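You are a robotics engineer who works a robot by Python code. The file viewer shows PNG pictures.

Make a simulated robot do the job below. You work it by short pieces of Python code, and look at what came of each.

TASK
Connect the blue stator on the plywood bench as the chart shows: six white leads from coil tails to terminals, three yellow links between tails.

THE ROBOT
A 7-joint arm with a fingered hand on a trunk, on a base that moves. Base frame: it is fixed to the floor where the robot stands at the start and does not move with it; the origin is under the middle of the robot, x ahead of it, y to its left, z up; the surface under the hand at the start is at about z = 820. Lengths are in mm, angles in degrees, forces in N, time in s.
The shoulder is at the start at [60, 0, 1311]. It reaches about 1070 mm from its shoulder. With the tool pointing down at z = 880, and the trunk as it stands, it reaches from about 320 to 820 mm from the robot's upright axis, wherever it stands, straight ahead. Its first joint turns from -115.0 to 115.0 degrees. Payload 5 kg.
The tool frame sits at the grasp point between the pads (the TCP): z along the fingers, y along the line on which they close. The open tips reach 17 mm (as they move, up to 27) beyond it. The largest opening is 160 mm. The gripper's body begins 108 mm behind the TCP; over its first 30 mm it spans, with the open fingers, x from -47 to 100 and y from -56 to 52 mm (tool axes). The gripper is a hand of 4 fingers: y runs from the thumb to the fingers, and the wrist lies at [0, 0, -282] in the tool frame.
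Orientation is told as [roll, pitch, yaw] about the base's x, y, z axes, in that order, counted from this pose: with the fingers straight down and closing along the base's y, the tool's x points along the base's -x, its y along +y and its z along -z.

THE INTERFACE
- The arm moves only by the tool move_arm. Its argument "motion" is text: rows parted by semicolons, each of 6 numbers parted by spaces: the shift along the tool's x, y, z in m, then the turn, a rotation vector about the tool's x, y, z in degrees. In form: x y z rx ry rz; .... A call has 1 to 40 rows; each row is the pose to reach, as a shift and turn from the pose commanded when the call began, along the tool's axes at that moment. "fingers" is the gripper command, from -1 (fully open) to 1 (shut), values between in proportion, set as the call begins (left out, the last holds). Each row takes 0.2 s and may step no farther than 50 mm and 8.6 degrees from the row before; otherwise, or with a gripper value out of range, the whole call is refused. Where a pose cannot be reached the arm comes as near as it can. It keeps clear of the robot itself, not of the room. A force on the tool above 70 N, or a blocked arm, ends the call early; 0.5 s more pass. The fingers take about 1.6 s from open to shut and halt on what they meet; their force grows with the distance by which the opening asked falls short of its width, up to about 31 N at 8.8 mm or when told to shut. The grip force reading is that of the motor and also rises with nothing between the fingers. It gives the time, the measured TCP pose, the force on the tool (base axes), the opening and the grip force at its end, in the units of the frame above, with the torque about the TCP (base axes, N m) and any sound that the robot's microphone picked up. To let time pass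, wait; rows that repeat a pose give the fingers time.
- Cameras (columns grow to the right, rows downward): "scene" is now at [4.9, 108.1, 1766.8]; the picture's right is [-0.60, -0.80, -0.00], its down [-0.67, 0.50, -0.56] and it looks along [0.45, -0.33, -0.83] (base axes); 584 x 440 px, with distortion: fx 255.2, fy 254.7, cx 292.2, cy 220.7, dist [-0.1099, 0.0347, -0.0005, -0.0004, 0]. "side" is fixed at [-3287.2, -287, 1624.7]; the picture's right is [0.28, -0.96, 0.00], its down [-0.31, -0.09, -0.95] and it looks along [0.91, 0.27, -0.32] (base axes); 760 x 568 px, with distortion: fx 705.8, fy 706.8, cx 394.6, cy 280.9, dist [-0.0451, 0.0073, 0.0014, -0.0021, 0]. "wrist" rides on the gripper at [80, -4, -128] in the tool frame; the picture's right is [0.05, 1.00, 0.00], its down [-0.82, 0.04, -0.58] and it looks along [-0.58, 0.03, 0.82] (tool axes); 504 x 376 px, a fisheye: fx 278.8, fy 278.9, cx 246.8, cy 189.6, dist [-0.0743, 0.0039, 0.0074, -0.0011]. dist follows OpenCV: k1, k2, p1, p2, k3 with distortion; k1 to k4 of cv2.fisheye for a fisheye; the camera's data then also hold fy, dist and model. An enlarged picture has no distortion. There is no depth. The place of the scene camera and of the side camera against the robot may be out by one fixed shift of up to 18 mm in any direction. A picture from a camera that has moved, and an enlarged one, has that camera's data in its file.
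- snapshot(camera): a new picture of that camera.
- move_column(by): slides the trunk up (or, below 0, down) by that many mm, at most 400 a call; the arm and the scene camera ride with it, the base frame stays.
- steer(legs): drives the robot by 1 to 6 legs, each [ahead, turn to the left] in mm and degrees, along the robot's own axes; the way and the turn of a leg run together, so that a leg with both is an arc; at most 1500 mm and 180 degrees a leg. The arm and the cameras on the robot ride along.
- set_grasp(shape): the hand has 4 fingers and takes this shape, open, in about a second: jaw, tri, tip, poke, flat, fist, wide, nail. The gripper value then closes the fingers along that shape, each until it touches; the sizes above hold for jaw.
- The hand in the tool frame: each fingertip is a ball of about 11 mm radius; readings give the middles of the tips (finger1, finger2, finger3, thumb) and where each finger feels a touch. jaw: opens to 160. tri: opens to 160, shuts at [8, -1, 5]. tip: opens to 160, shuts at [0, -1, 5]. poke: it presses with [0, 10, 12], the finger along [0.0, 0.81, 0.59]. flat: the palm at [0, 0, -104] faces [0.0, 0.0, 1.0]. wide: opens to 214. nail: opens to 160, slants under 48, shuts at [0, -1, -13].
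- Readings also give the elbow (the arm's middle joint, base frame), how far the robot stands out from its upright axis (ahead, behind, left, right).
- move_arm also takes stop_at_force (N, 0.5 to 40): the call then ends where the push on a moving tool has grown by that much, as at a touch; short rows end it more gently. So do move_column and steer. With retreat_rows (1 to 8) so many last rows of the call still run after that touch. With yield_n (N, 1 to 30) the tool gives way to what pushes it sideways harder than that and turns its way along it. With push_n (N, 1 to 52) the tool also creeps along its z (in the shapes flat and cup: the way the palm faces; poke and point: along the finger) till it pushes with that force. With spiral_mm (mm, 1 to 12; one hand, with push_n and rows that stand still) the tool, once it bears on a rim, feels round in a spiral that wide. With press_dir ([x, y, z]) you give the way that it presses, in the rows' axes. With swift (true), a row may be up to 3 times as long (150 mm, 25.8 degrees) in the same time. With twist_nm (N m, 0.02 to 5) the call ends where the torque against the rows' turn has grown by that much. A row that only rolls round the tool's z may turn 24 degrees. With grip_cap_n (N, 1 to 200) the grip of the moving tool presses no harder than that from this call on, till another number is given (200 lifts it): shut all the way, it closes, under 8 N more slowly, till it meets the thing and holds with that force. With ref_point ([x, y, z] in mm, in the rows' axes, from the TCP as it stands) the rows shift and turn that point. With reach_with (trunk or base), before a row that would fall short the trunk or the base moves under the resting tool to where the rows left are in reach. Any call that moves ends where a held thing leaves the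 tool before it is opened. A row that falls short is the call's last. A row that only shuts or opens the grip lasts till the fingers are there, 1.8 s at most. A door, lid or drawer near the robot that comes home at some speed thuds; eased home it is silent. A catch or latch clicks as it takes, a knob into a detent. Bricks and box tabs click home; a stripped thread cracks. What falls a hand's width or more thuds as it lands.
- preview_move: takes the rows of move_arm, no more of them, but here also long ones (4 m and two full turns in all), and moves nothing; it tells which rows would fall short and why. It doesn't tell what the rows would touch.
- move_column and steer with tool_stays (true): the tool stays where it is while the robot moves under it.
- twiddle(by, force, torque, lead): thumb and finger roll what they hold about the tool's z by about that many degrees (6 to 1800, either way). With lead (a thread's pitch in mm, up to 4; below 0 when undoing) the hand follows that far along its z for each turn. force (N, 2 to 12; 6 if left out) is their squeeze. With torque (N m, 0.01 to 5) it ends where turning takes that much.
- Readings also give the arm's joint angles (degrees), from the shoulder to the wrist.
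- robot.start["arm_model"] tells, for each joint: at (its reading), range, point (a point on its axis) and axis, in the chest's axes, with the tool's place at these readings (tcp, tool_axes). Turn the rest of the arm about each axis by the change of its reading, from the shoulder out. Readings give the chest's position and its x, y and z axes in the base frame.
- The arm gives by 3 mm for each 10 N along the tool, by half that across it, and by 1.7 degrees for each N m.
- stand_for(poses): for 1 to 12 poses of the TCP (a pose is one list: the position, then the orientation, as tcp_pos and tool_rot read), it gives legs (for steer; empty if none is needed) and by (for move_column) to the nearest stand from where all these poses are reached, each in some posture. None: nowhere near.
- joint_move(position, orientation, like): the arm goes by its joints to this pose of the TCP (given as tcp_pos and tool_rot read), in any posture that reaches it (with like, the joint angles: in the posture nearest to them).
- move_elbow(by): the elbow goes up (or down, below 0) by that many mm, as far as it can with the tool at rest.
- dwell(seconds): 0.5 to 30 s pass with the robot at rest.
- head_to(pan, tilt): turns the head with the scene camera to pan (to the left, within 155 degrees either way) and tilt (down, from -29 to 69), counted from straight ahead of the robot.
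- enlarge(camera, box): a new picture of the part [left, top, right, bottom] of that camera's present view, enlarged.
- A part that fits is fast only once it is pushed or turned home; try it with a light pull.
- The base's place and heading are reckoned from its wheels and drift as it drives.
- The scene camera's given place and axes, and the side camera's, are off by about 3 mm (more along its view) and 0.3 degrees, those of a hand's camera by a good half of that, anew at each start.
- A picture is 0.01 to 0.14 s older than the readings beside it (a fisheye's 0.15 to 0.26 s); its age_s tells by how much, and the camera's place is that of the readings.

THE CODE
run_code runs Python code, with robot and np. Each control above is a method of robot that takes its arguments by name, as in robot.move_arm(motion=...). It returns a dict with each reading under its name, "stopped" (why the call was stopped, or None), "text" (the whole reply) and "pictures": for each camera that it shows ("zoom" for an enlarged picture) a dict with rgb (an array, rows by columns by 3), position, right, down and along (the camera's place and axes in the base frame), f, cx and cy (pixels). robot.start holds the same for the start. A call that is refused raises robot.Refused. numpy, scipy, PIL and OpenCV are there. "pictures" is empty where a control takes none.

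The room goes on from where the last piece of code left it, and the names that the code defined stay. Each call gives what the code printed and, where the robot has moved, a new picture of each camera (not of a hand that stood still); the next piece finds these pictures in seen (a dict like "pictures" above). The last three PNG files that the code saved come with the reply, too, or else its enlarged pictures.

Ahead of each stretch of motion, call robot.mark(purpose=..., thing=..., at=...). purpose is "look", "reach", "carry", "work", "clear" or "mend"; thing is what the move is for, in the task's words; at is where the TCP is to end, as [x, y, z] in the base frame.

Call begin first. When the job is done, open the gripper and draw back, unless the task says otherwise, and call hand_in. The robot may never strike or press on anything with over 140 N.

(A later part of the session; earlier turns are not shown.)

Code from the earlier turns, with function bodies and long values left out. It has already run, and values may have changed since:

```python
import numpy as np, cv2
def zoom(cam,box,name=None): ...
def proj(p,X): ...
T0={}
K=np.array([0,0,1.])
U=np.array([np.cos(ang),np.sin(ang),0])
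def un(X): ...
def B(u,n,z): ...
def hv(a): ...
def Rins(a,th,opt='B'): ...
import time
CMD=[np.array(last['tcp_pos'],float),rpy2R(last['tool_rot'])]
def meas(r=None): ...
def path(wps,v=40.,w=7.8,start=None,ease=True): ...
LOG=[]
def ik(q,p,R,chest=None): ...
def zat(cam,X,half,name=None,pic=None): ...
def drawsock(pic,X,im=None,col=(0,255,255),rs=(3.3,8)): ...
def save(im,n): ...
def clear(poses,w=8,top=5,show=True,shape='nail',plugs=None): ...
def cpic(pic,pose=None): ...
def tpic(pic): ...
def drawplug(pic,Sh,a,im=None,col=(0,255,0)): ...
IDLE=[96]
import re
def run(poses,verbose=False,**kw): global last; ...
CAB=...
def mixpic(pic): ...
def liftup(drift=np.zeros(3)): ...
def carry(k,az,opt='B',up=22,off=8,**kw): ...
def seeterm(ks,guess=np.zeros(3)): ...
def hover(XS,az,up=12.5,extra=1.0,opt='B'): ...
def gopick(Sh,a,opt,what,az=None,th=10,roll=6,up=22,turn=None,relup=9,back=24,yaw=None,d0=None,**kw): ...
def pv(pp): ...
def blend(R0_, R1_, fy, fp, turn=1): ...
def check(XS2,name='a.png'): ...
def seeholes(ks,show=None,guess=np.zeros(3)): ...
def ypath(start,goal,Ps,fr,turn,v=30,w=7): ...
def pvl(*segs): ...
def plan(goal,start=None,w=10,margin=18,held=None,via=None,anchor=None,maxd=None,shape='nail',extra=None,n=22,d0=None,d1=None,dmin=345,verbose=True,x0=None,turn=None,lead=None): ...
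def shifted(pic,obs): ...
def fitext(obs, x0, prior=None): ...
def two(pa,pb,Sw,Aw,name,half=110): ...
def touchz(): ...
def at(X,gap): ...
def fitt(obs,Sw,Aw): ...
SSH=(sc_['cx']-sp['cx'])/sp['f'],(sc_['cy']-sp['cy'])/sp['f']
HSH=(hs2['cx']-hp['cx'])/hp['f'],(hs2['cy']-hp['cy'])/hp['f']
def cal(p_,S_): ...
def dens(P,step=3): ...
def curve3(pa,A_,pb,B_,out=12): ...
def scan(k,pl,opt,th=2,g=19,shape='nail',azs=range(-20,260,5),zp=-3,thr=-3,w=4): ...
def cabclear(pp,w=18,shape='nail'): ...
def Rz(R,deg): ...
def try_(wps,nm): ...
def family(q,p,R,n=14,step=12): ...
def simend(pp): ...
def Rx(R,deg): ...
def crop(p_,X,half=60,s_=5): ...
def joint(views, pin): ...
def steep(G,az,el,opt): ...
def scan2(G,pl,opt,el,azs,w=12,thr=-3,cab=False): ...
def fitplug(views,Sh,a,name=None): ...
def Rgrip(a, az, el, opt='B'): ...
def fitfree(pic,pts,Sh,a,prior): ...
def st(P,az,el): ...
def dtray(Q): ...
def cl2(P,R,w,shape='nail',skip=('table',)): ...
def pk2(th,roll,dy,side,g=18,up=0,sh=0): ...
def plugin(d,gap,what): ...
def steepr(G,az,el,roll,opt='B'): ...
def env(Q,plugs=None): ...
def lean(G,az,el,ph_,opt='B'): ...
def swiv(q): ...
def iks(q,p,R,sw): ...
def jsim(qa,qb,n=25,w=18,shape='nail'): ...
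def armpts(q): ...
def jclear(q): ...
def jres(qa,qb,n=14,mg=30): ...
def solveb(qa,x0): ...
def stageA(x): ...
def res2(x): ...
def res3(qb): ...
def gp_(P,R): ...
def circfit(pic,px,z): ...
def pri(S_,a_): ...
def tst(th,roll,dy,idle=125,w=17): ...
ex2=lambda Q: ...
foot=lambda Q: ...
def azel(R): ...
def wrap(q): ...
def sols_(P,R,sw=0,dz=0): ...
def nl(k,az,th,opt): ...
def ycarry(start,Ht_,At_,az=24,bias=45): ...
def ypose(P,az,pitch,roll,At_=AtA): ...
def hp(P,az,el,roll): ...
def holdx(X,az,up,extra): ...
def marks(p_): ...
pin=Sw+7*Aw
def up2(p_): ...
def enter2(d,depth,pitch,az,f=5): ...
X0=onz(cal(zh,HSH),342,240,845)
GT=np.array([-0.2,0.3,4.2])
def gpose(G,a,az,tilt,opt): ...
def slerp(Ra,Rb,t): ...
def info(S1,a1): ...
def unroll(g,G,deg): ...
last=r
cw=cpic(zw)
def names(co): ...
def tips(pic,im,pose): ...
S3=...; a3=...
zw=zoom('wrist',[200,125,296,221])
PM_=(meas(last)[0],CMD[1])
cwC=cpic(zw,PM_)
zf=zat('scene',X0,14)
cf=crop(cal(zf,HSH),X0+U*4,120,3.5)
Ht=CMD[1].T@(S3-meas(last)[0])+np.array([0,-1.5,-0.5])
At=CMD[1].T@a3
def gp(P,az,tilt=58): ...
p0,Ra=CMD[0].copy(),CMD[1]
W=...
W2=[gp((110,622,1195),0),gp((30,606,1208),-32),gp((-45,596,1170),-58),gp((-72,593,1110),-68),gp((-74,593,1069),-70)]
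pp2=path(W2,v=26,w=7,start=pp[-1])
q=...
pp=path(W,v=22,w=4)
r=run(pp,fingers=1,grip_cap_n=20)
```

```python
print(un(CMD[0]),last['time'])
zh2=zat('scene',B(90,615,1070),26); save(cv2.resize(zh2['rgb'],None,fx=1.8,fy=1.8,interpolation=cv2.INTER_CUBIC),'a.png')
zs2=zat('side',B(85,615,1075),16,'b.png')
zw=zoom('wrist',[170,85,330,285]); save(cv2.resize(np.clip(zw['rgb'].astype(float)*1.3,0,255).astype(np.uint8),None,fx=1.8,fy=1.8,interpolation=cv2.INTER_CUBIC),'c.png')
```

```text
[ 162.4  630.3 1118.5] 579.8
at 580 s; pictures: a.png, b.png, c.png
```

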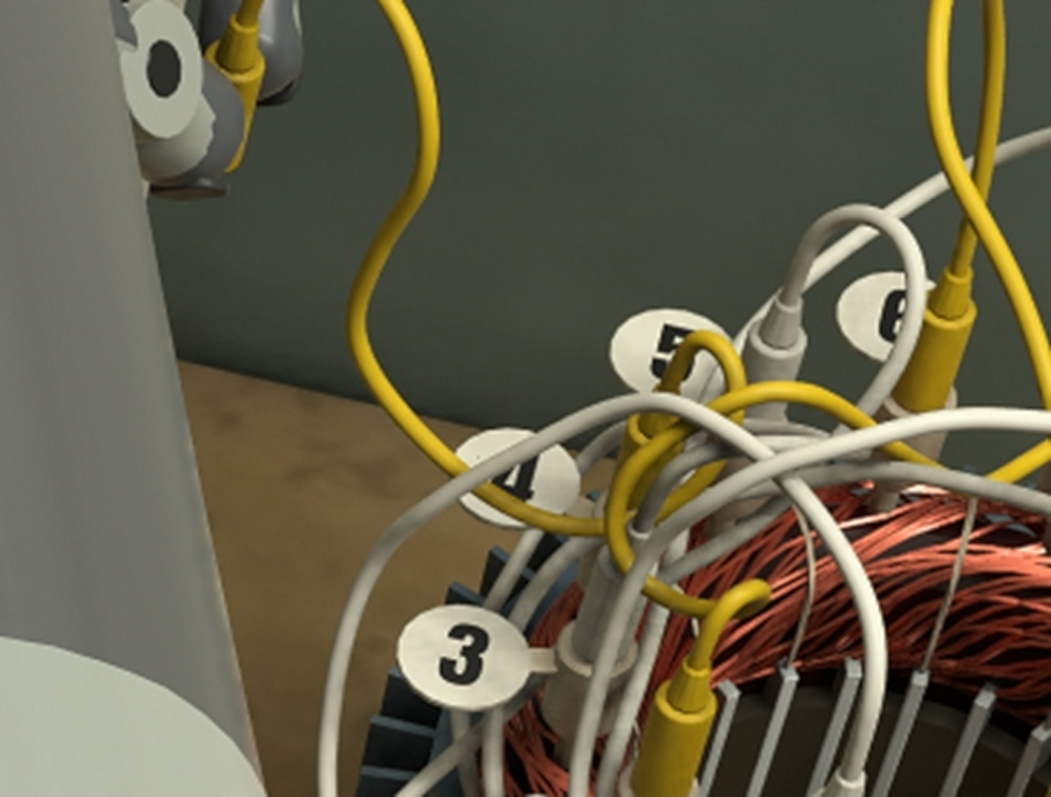

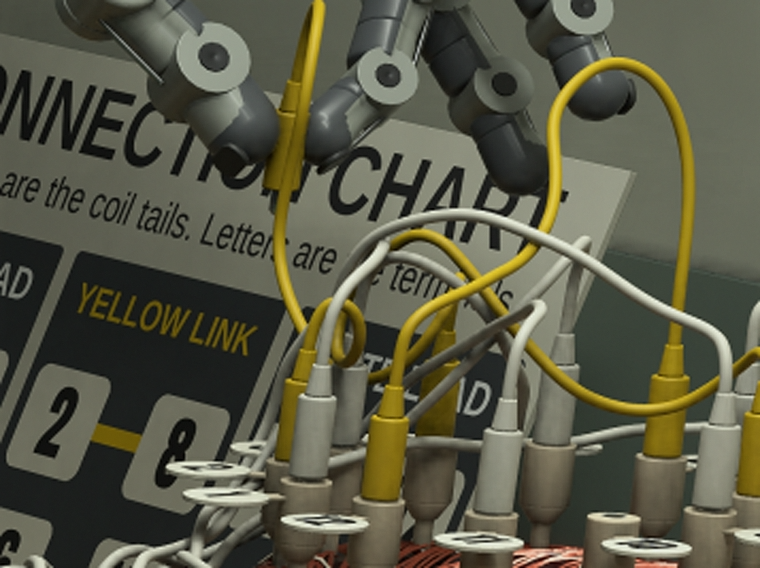

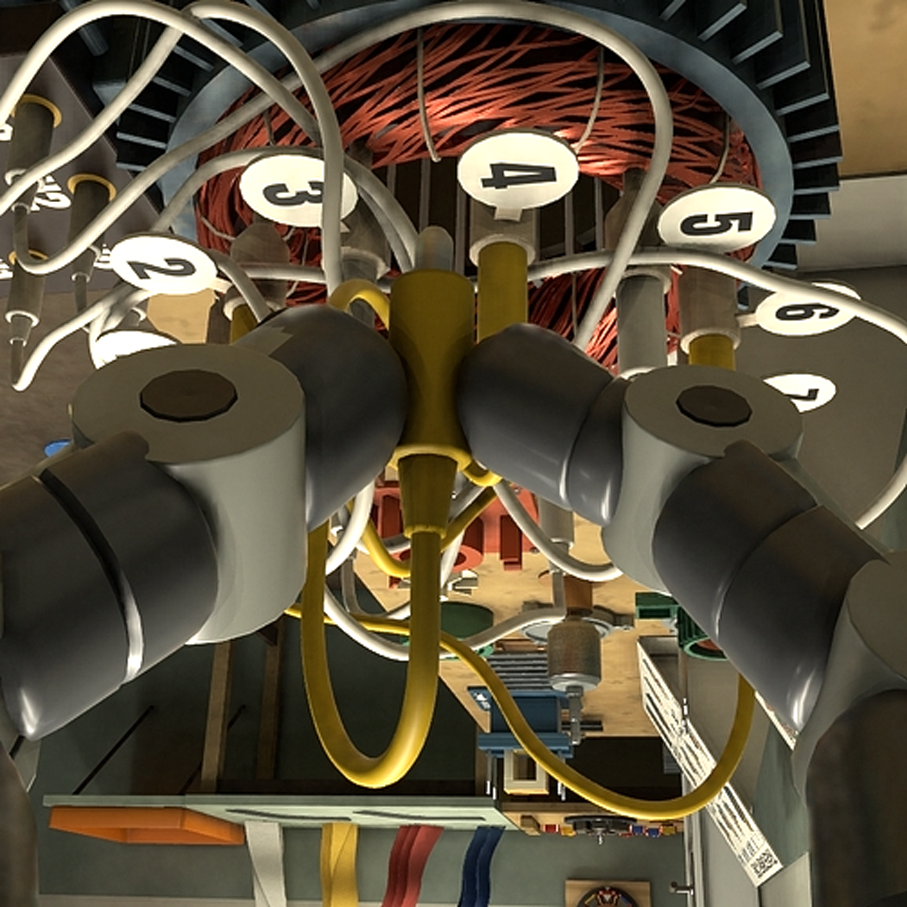

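```python
zp=zoom('wrist',[200,125,296,221]); tp=up2(tpic(zp)); tp['rgb']=np.clip(tp['rgb'].astype(float)*1.8,0,255).astype(np.uint8); save(tp['rgb'],'a.png')
```

```text
at 580 s; pictures: a.png
```

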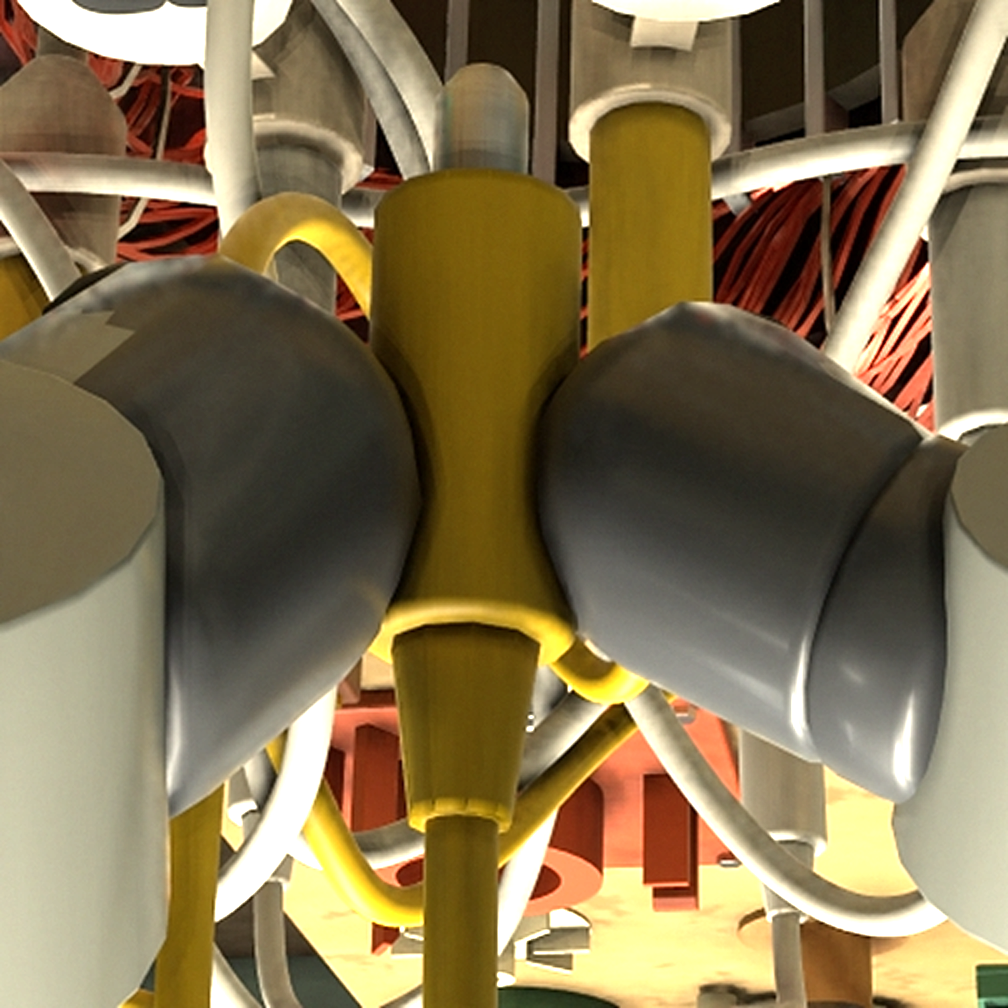

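```python
ptsT={'front':[(376,212),(405,180),(475,168),(545,181),(580,220)],'rear':[(385,655),(572,645),(470,599),(400,610),(540,611)],'cone':[(408,817),(460,800),(512,821)],'tip':[(438,108),(485,63),(529,108)]}
def tipprior():
    t=last['touch']; m=(np.array(t[1])+np.array(t[3]))/2
    def pr(S_,a_):
        v=m-S_; v=v-(v@a_)*a_; return [v[0]/0.5,v[2]/0.5]
    return pr
Ht,At=fitfree(tp,ptsT,Ht,At,tipprior()); print(Ht,At,'tilt',np.degrees(np.arctan2(At[2],At[0])),'g',(Ht-GT)@At)
save(drawplug(tp,Ht,At),'a.png')
PM_=(meas(last)[0],CMD[1]); Sw=PM_[0]+PM_[1]@Ht; Aw=PM_[1]@At
zh=zat('scene',Sw-13*Aw,14); ch=crop(cal(zh,HSH),Sw-15*Aw,150,2.5); zs=zat('side',Sw-13*Aw,12); cs=crop(cal(zs,SSH),Sw-15*Aw,125,3)
save(np.hstack([drawplug(ch,Sw,Aw),drawplug(cs,Sw,Aw)]),'b.png')
```

```text
shoulder [ 5.3  5.6 21.9] axis [47.3 33.8 81.4] rms 2.8
[ 7.6 -1.5 21.9] [ 0.6 -0.   0.8] tilt 54.48310886421095 g 18.928870669354616
at 580 s; pictures: a.png, b.png
```

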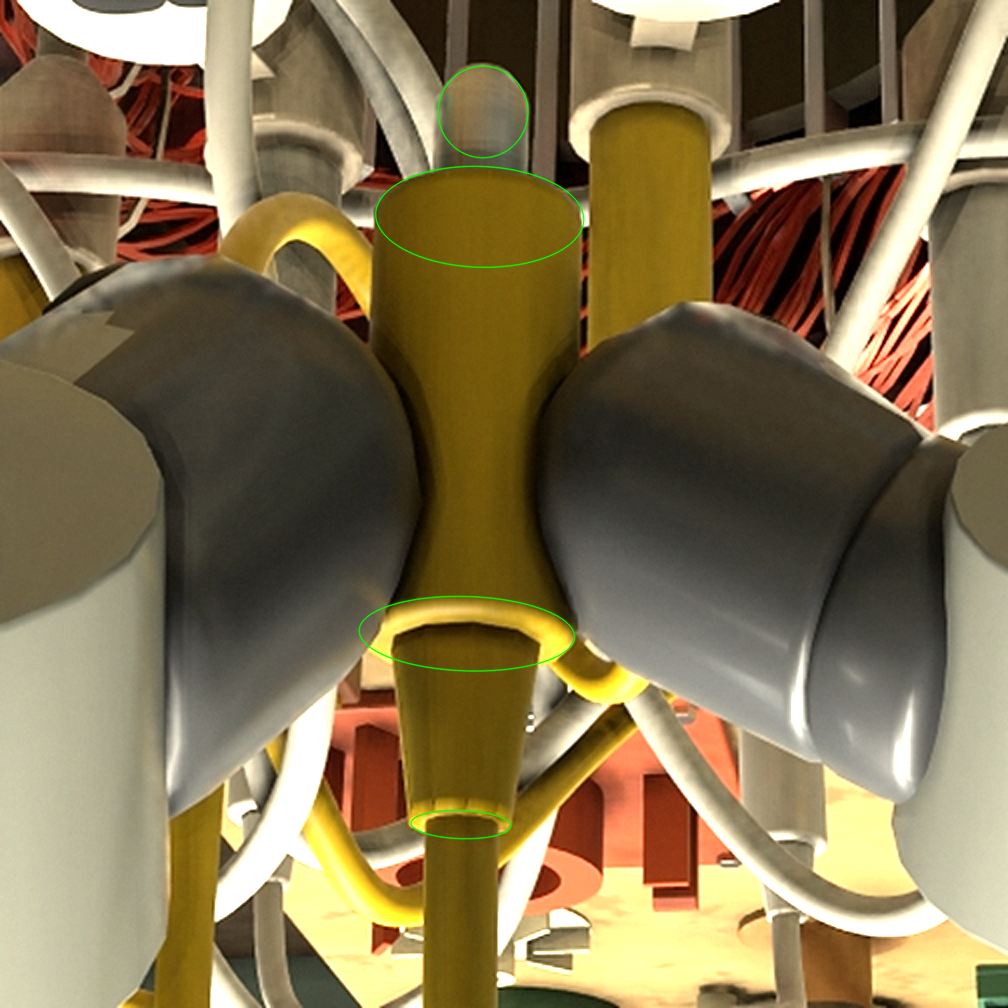

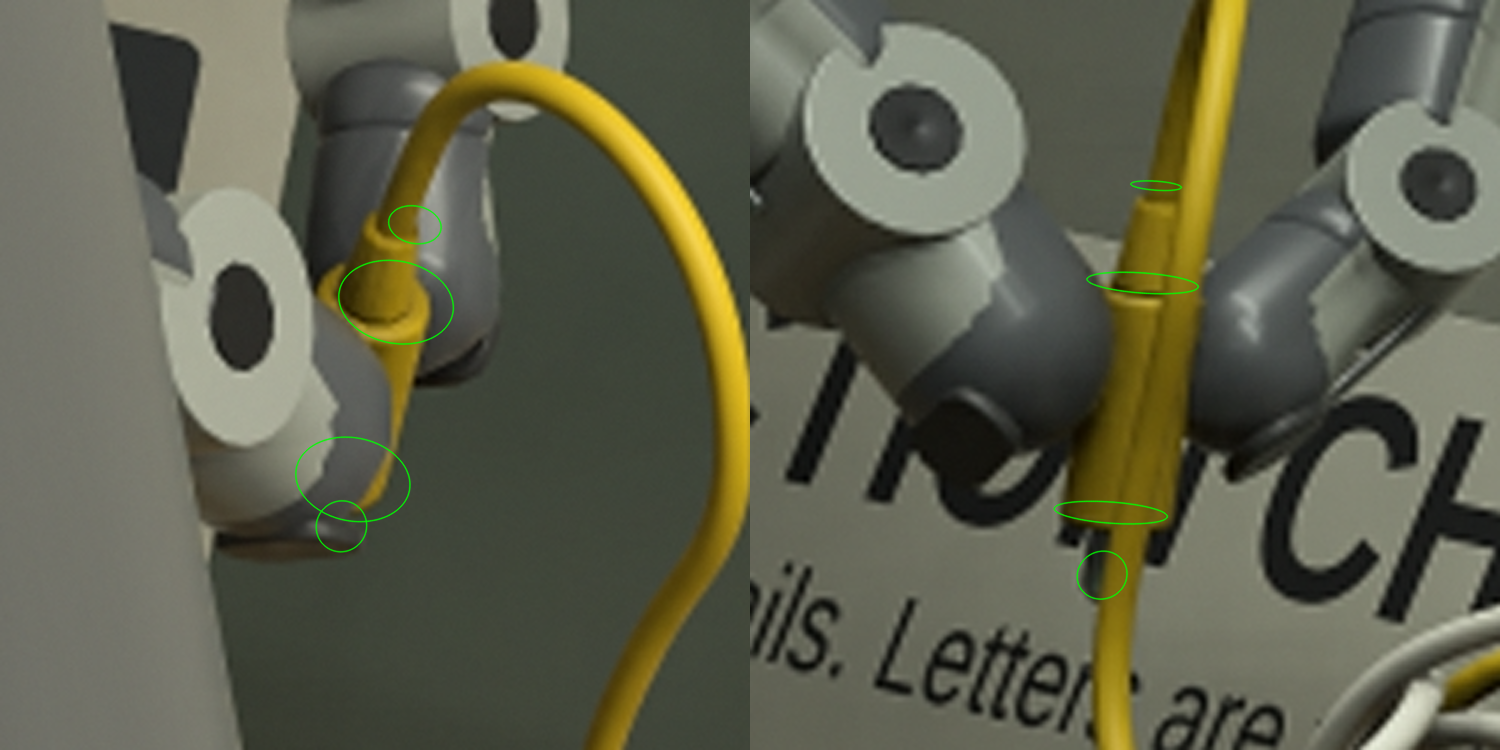

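```python
AZ=290
gH=holdx(T0[10],AZ,25,0); print(azel(gH[1]),un(gH[0]))
W2=[gp((118,622,1188),2,56),gp((35,606,1205),-32,55),gp((-42,595,1170),-58,55),(gH[0]+K*42+U*2,slerp(gp((0,0,0),-66,55)[1],gH[1],0.6)),gH]
pp2=path(W2,v=24,w=6.5); IDLE[0]=96; print(len(pp2)); c_=clear(pp2,w=10,shape='tip'); CAB['Y4']=np.array([(65,629.5,1062),(62,626,1082)],float); print(cabclear(pp2,10,'tip')); t_=pvl(pp2,[holdx(T0[10],AZ,-8,0)]); print(t_)
clear([holdx(T0[10],AZ,0,0)],w=10,shape='tip')
assert c_>15 and 'every row' in t_
r=run(pp2); time.sleep(0.8)
zs=zat('side',B(-20,605,1070),32,'b.png'); zw=zoom('wrist',[170,70,330,230],'c.png'); zh=zat('scene',B(-20,605,1050),50,'a.png')
```

```text
zaz  290 el  54 yaz  200 yel   0 [ -77.3  599.4 1072. ]
19
clear: plug9-th 16@18, plug11-th 26@18, tails-f2 32@18, plug8-th 33@18, labels-f2 34@18
73id 57id 47id 43id 40id 28id 23id 32id 44f2 49f2 51th 48th 43th 35th 29th 21th 4th -10th -16th
every row is in reach
clear: tails-f2 9@0, labels-f2 9@0, plug9-th 11@0, plug8-th 20@0, plug11-th 23@0
t 584.3 un [ -76.2  602.2 1072.4] err [1.1 2.8 0.4] rot [-0.  -0.   0.5] F [0.4, -0.3, 0.6] w 8.7 g 20.2 elbow [  24.  412. 1424.] q [ 56.  72. -31.  48. -20. 128.  35.] 
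    ['touch: [-, [-1.6, 5.3, 5.7], -, [-1.8, -6.3, 5.3]]']
at 584 s; pictures: scene, wrist, side, b.png, c.png, a.png
```

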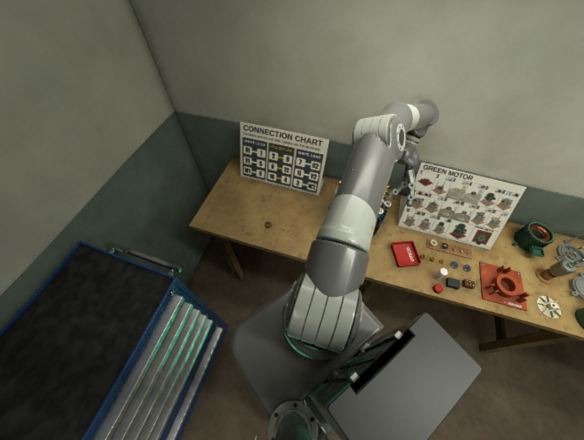

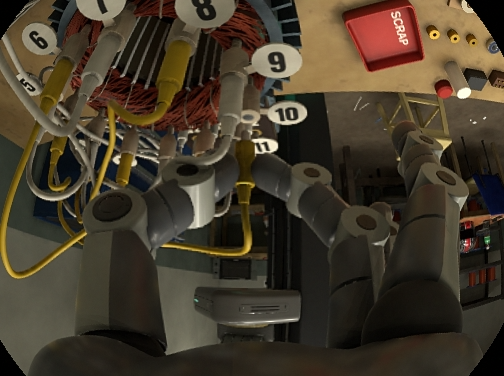

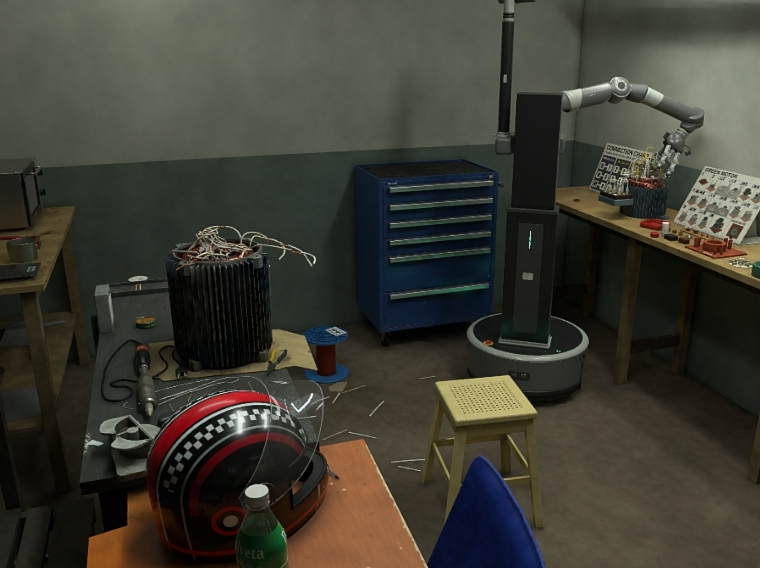

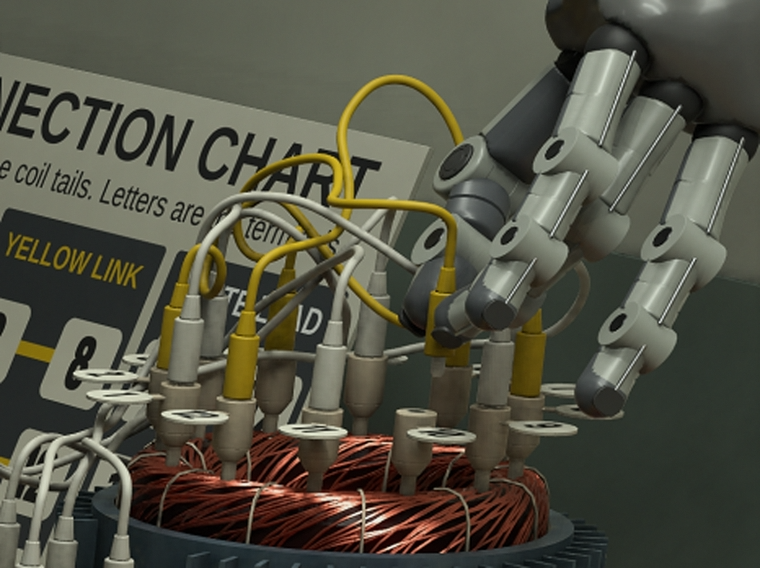

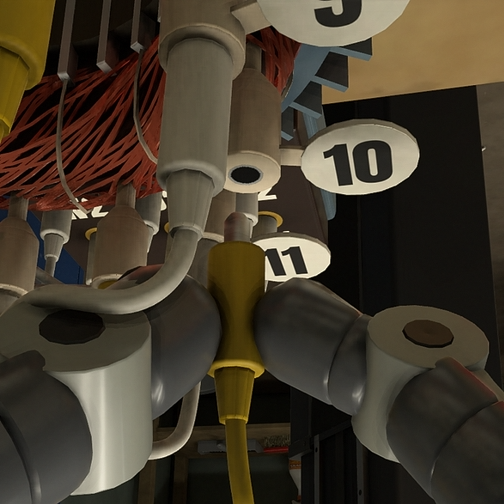

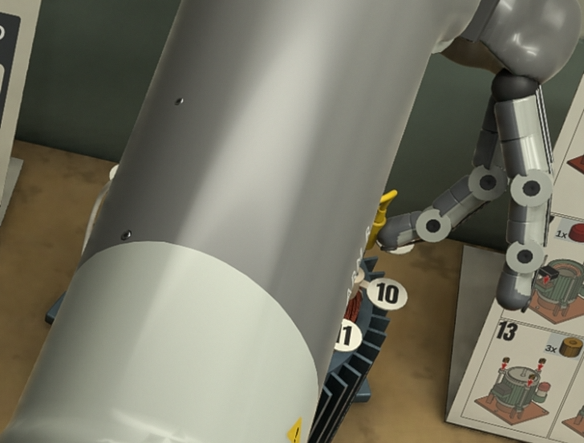

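```python
def look10(XS_,box=(200,100,296,222)):
    global zp,cw,cs,Sw,Aw,pin
    Sw=CMD[0]+CMD[1]@Ht; Aw=CMD[1]@At; pin=Sw+7*Aw
    zp=zoom('wrist',box); cw=up2(cpic(zp)); cw['rgb']=np.clip(cw['rgb'].astype(float)*1.7,0,255).astype(np.uint8)
    save(drawsock(cw,XS_,drawplug(cw,Sw,Aw)),'a.png')
    zs=zat('side',T0[10]+K*18,12); cs=crop(cal(zs,SSH),T0[10]+K*20,150,3); cs['rgb']=np.clip(cs['rgb'].astype(float)*1.5,0,255).astype(np.uint8)
    save(np.hstack([cs['rgb'],drawsock(cs,T0[10],drawplug(cs,Sw+T0[10]-XS_,Aw))]),'b.png')
    save(cw['rgb'],'c.png')
    print('wrist hole',proj(cw,XS_).round(),'pin',proj(cw,pin).round(),'side hole',proj(cs,T0[10]).round(),'pin',proj(cs,pin+T0[10]-XS_).round(),'sh',proj(cs,Sw+T0[10]-XS_).round())
look10(T0[10])
```

```text
wrist hole [[494. 104.]] pin [[487. 306.]] side hole [[430. 641.]] pin [[450. 471.]] sh [[458. 405.]]
at 584 s; pictures: a.png, b.png, c.png
```

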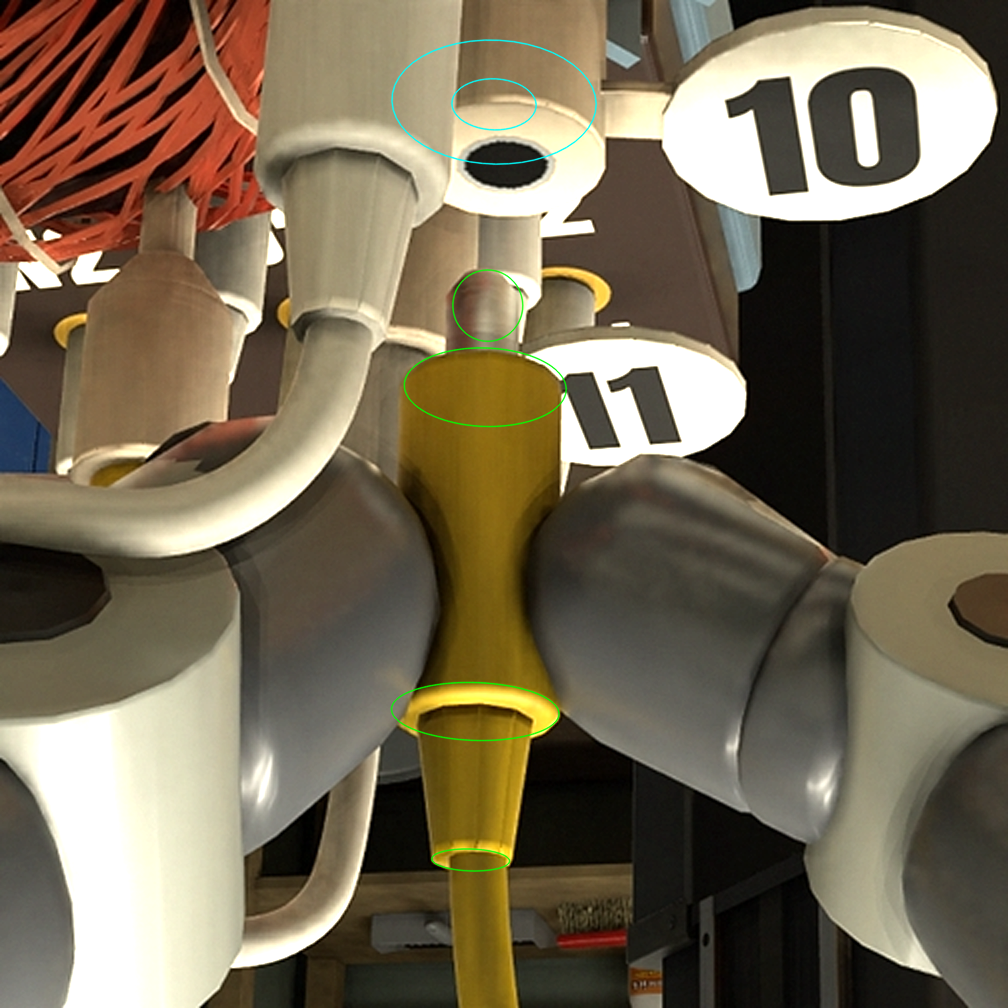

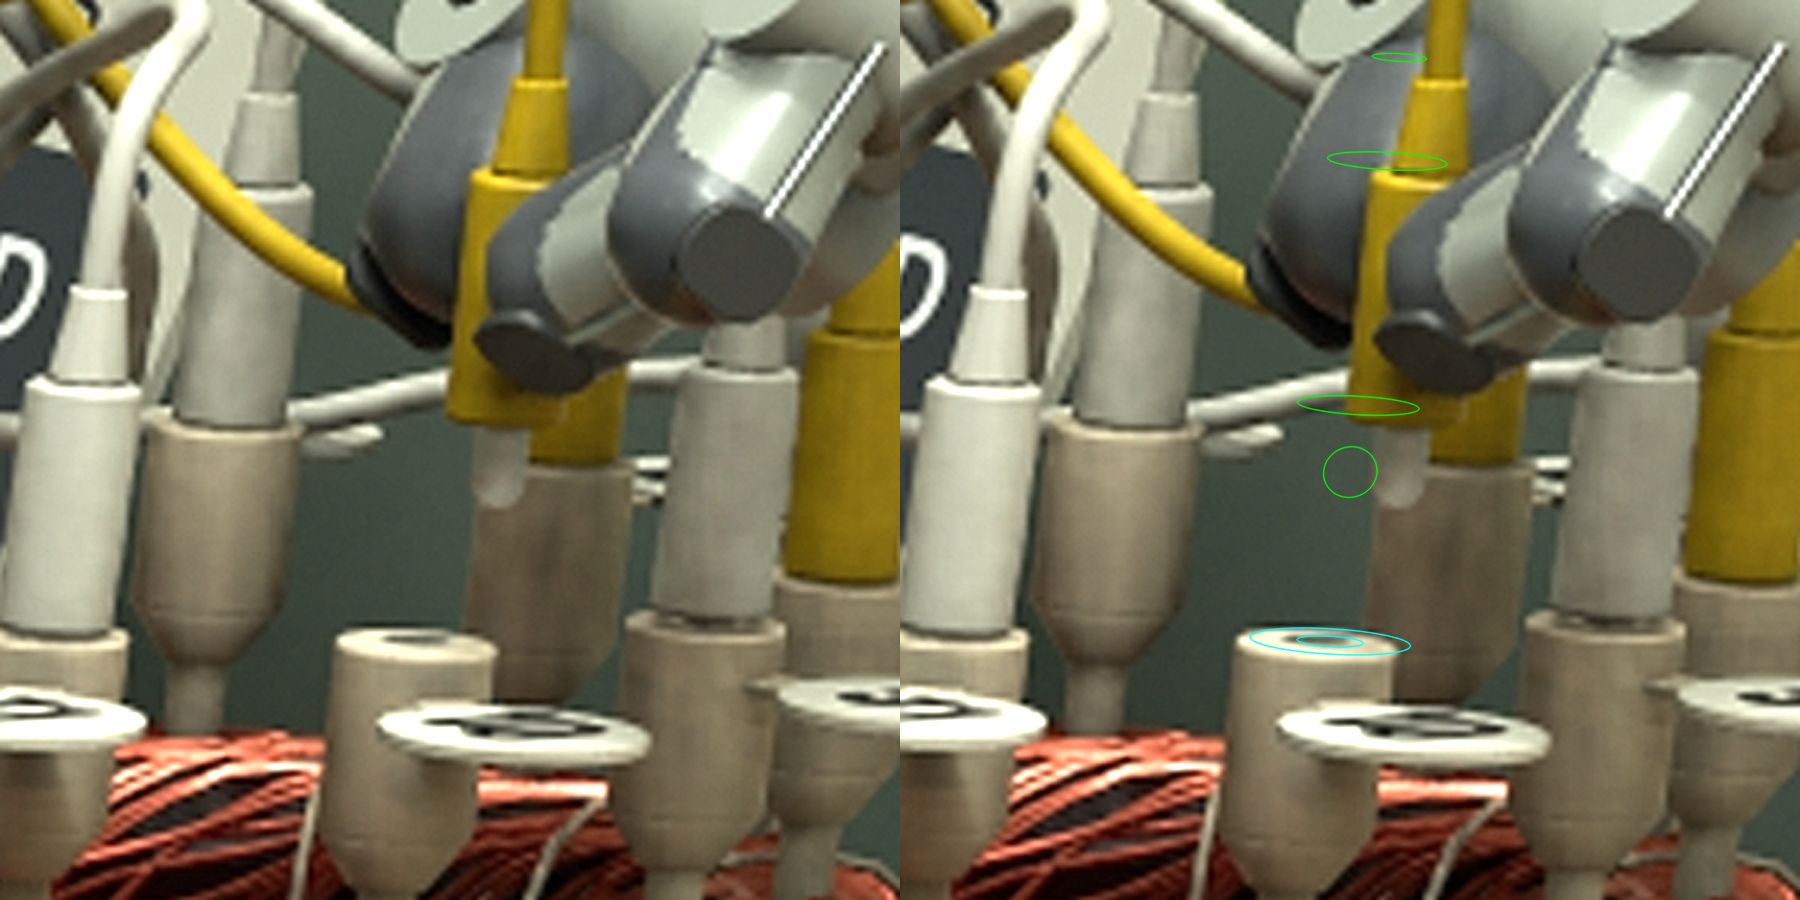

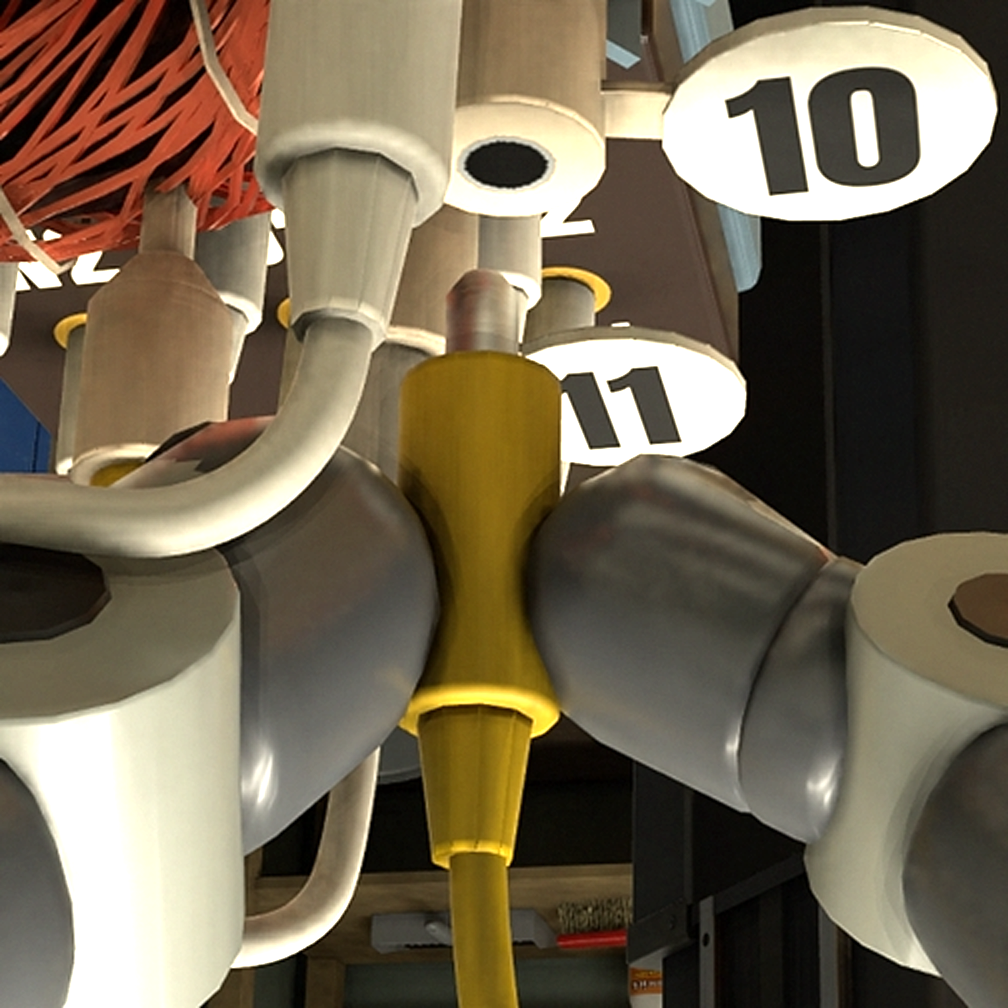

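```python
e=joint([(cw,T0[10],(-17,-61)),(cs,pin,(63,15))],pin)
XS=T0[10]-e; print(un(XS))
r=hover(XS,AZ,up=13,extra=0.5,opt='A')
look10(XS)
```

```text
pin is off by [-0.6  7.2 -1.3] res [ 0.3 -0.6 -0.4 -0.6]
[ -73.6  586.3 1026.1]
t 585.4 un [ -76.4  594.3 1061.7] err [0.3 2.4 0.4] rot [-0.   0.3  0.5] F [0.2, 0.4, 1.7] w 8.7 g 19.9 elbow [  30.  410. 1428.] q [ 55.  71. -32.  51. -17. 124.  37.] 
    ['touch: [-, [-0.7, 5.3, 5.6], -, [-1.8, -5.4, 5.8]]']
wrist hole [[489. 237.]] pin [[487. 306.]] side hole [[430. 641.]] pin [[436. 584.]] sh [[444. 518.]]
at 585 s; pictures: scene, wrist, side, a.png, b.png, c.png
```

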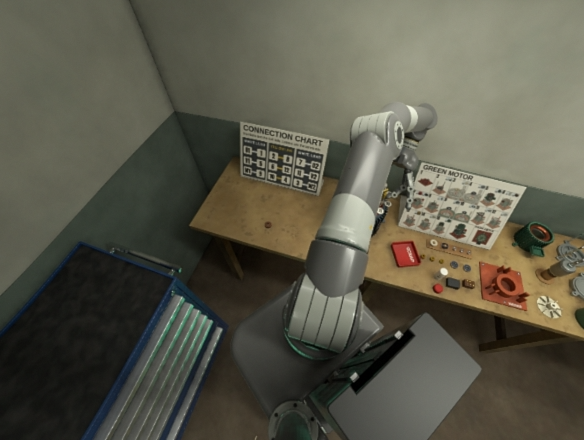

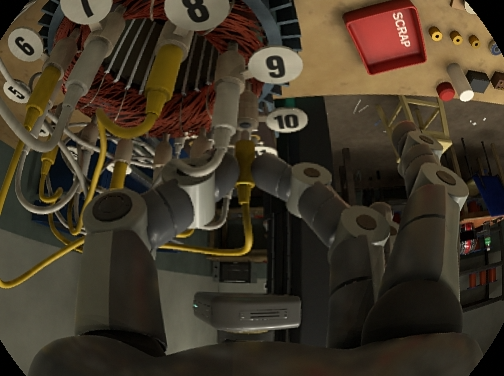

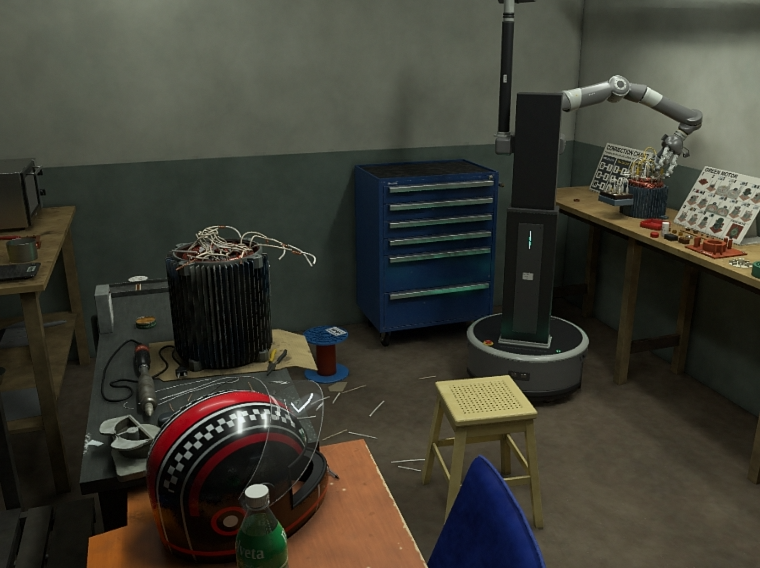

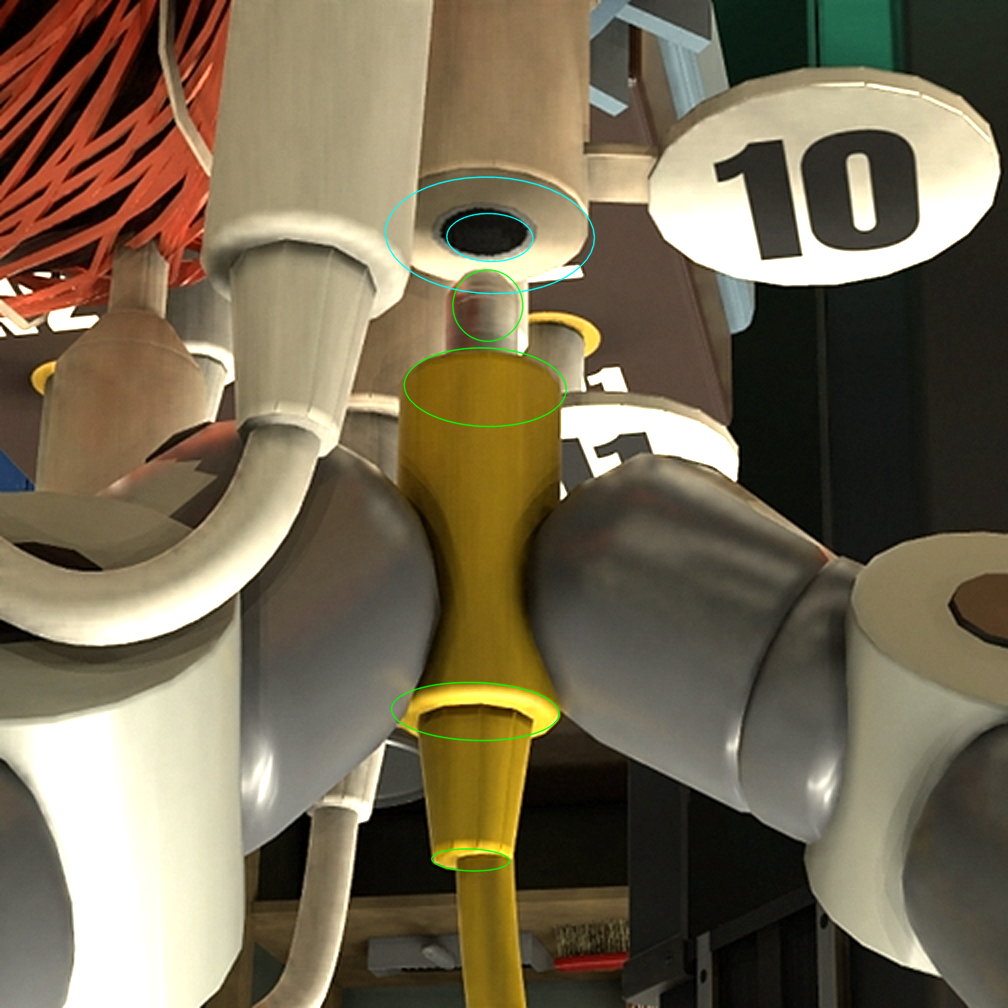

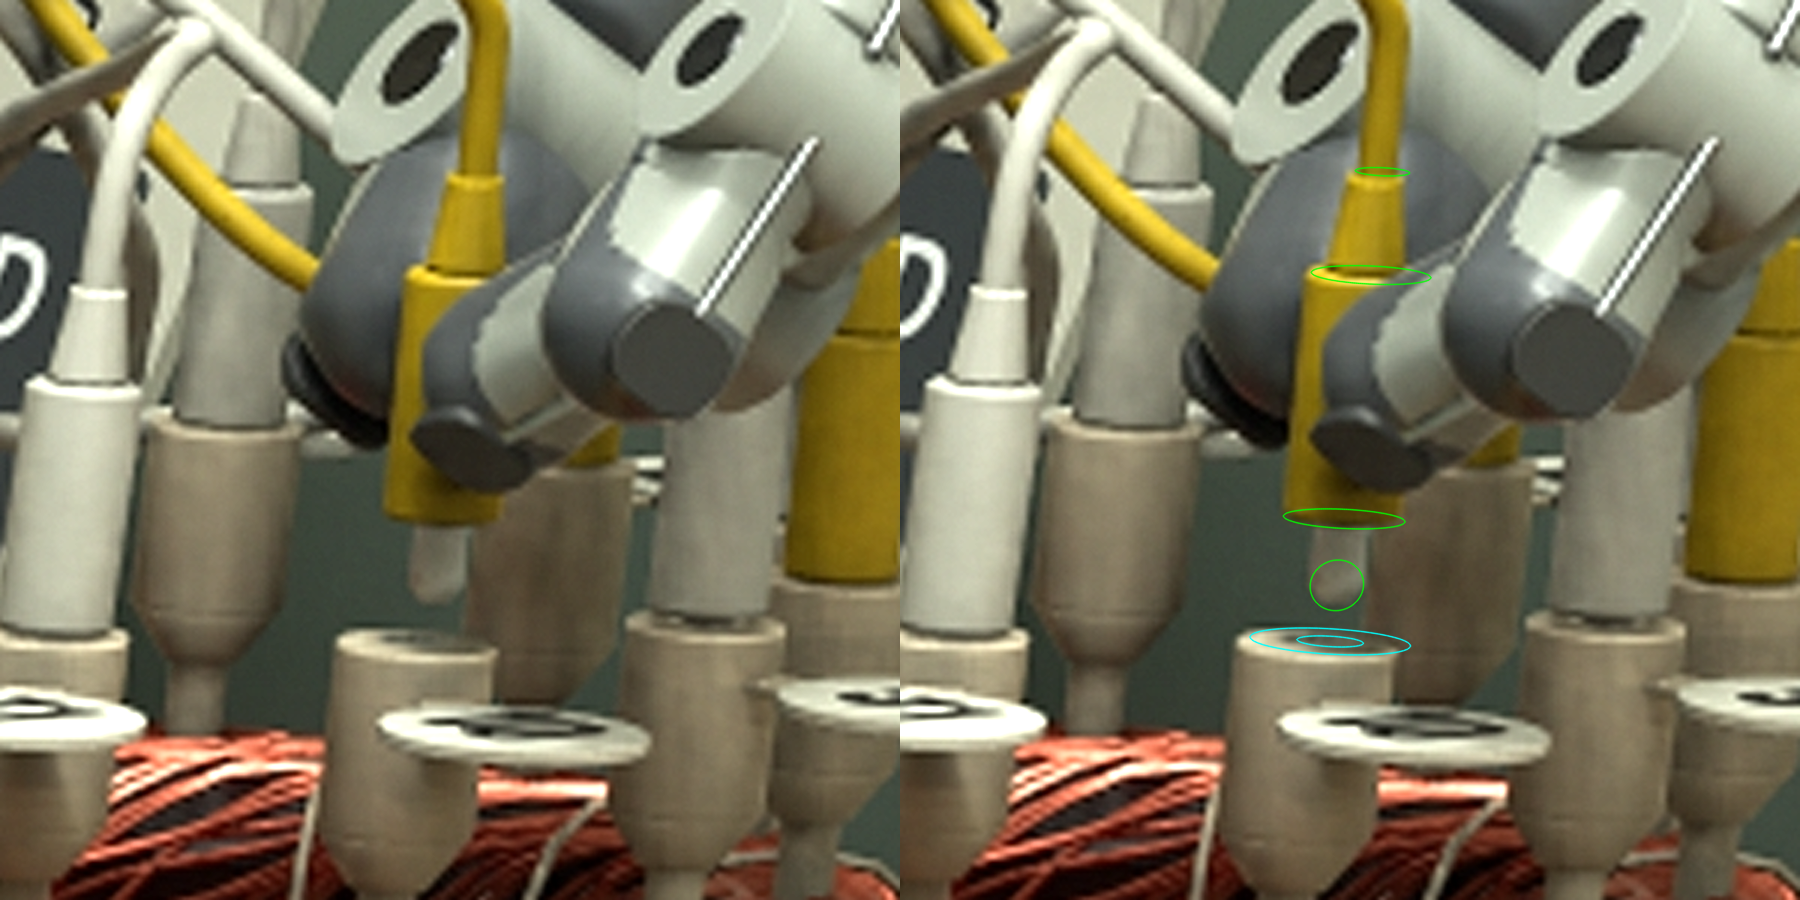

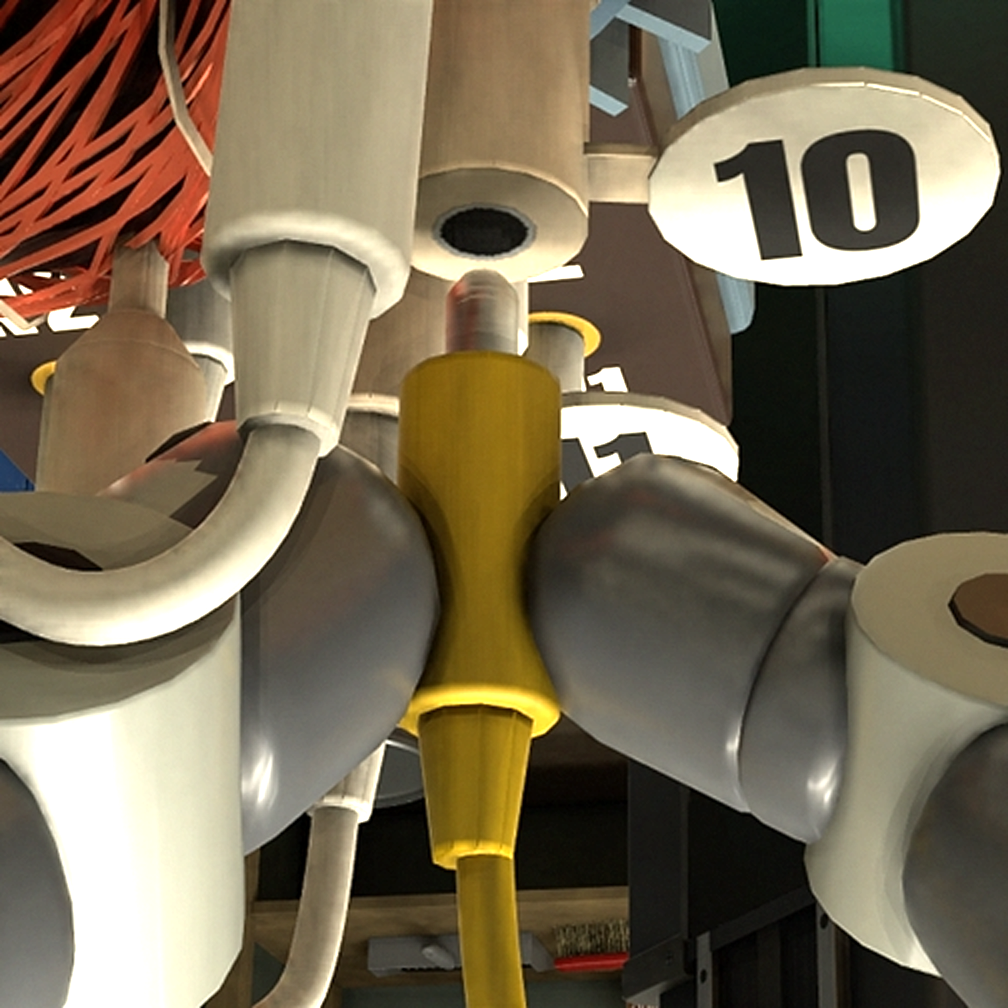

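```python
e2=joint([(cw,XS,(-1,5)),(cs,pin,(13,-4))],pin)
gap=(pin-XS)[2]+e2[2]
r,ok=plugin(-e2*[1,1,0],gap,'yellow link plug into tail 10'); print(ok)
look10(XS)
```

```text
pin is off by [-0.3  1.   0.8] res [ 0.1 -0.3 -0.2 -0.3]
t 587.8 un [ -76.5  594.4 1054.5] err [-0.1  3.5 -0. ] rot [0.  0.2 0.4] F [0.8, 0.1, 0.7] w 8.8 g 19.5 elbow [  31.  411. 1425.] q [ 55.  71. -32.  52. -16. 122.  37.] STOP stopped in row 9: the force on the tool changed by as much as was aske
    ['touch: [-, [-1.4, 5.7, 6.0], -, [-1.7, -5.4, 5.1]]']
went [ 0.3 -1.  -6.8]
pin in by about 2.8
t 590.4 un [ -76.9  595.3 1047.7] err [-0.5  4.4  6.4] rot [-0.2  0.2  0.5] F [0.2, -1.0, 12.1] w 8.8 g 19.9 elbow [  31.  412. 1421.] q [ 55.  72. -32.  51. -15. 122.  38.] 
    ['touch: [-, [-0.7, 5.0, 6.2], -, [-1.3, -5.8, 4.6]]', 'heard: snap']
went [  0.    0.  -13.2]
t 591.2 un [ -75.8  593.7 1048.3] err [0.6 2.8 1.2] rot [-0.1  0.2  0.4] F [2.1, -0.7, -1.3] w 8.9 g 19.7 elbow [  30.  413. 1422.] q [ 55.  72. -32.  52. -15. 122.  38.] 
    ['mean force: [1.25, -0.86, -1.18]', 'touch: [-, [-1.0, 5.1, 6.0], -, [-2.1, -5.7, 5.5]]']
True
wrist hole [[486. 395.]] pin [[487. 306.]] side hole [[430. 641.]] pin [[410. 718.]] sh [[418. 653.]]
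at 591 s; pictures: scene, wrist, side, a.png, b.png, c.png
```

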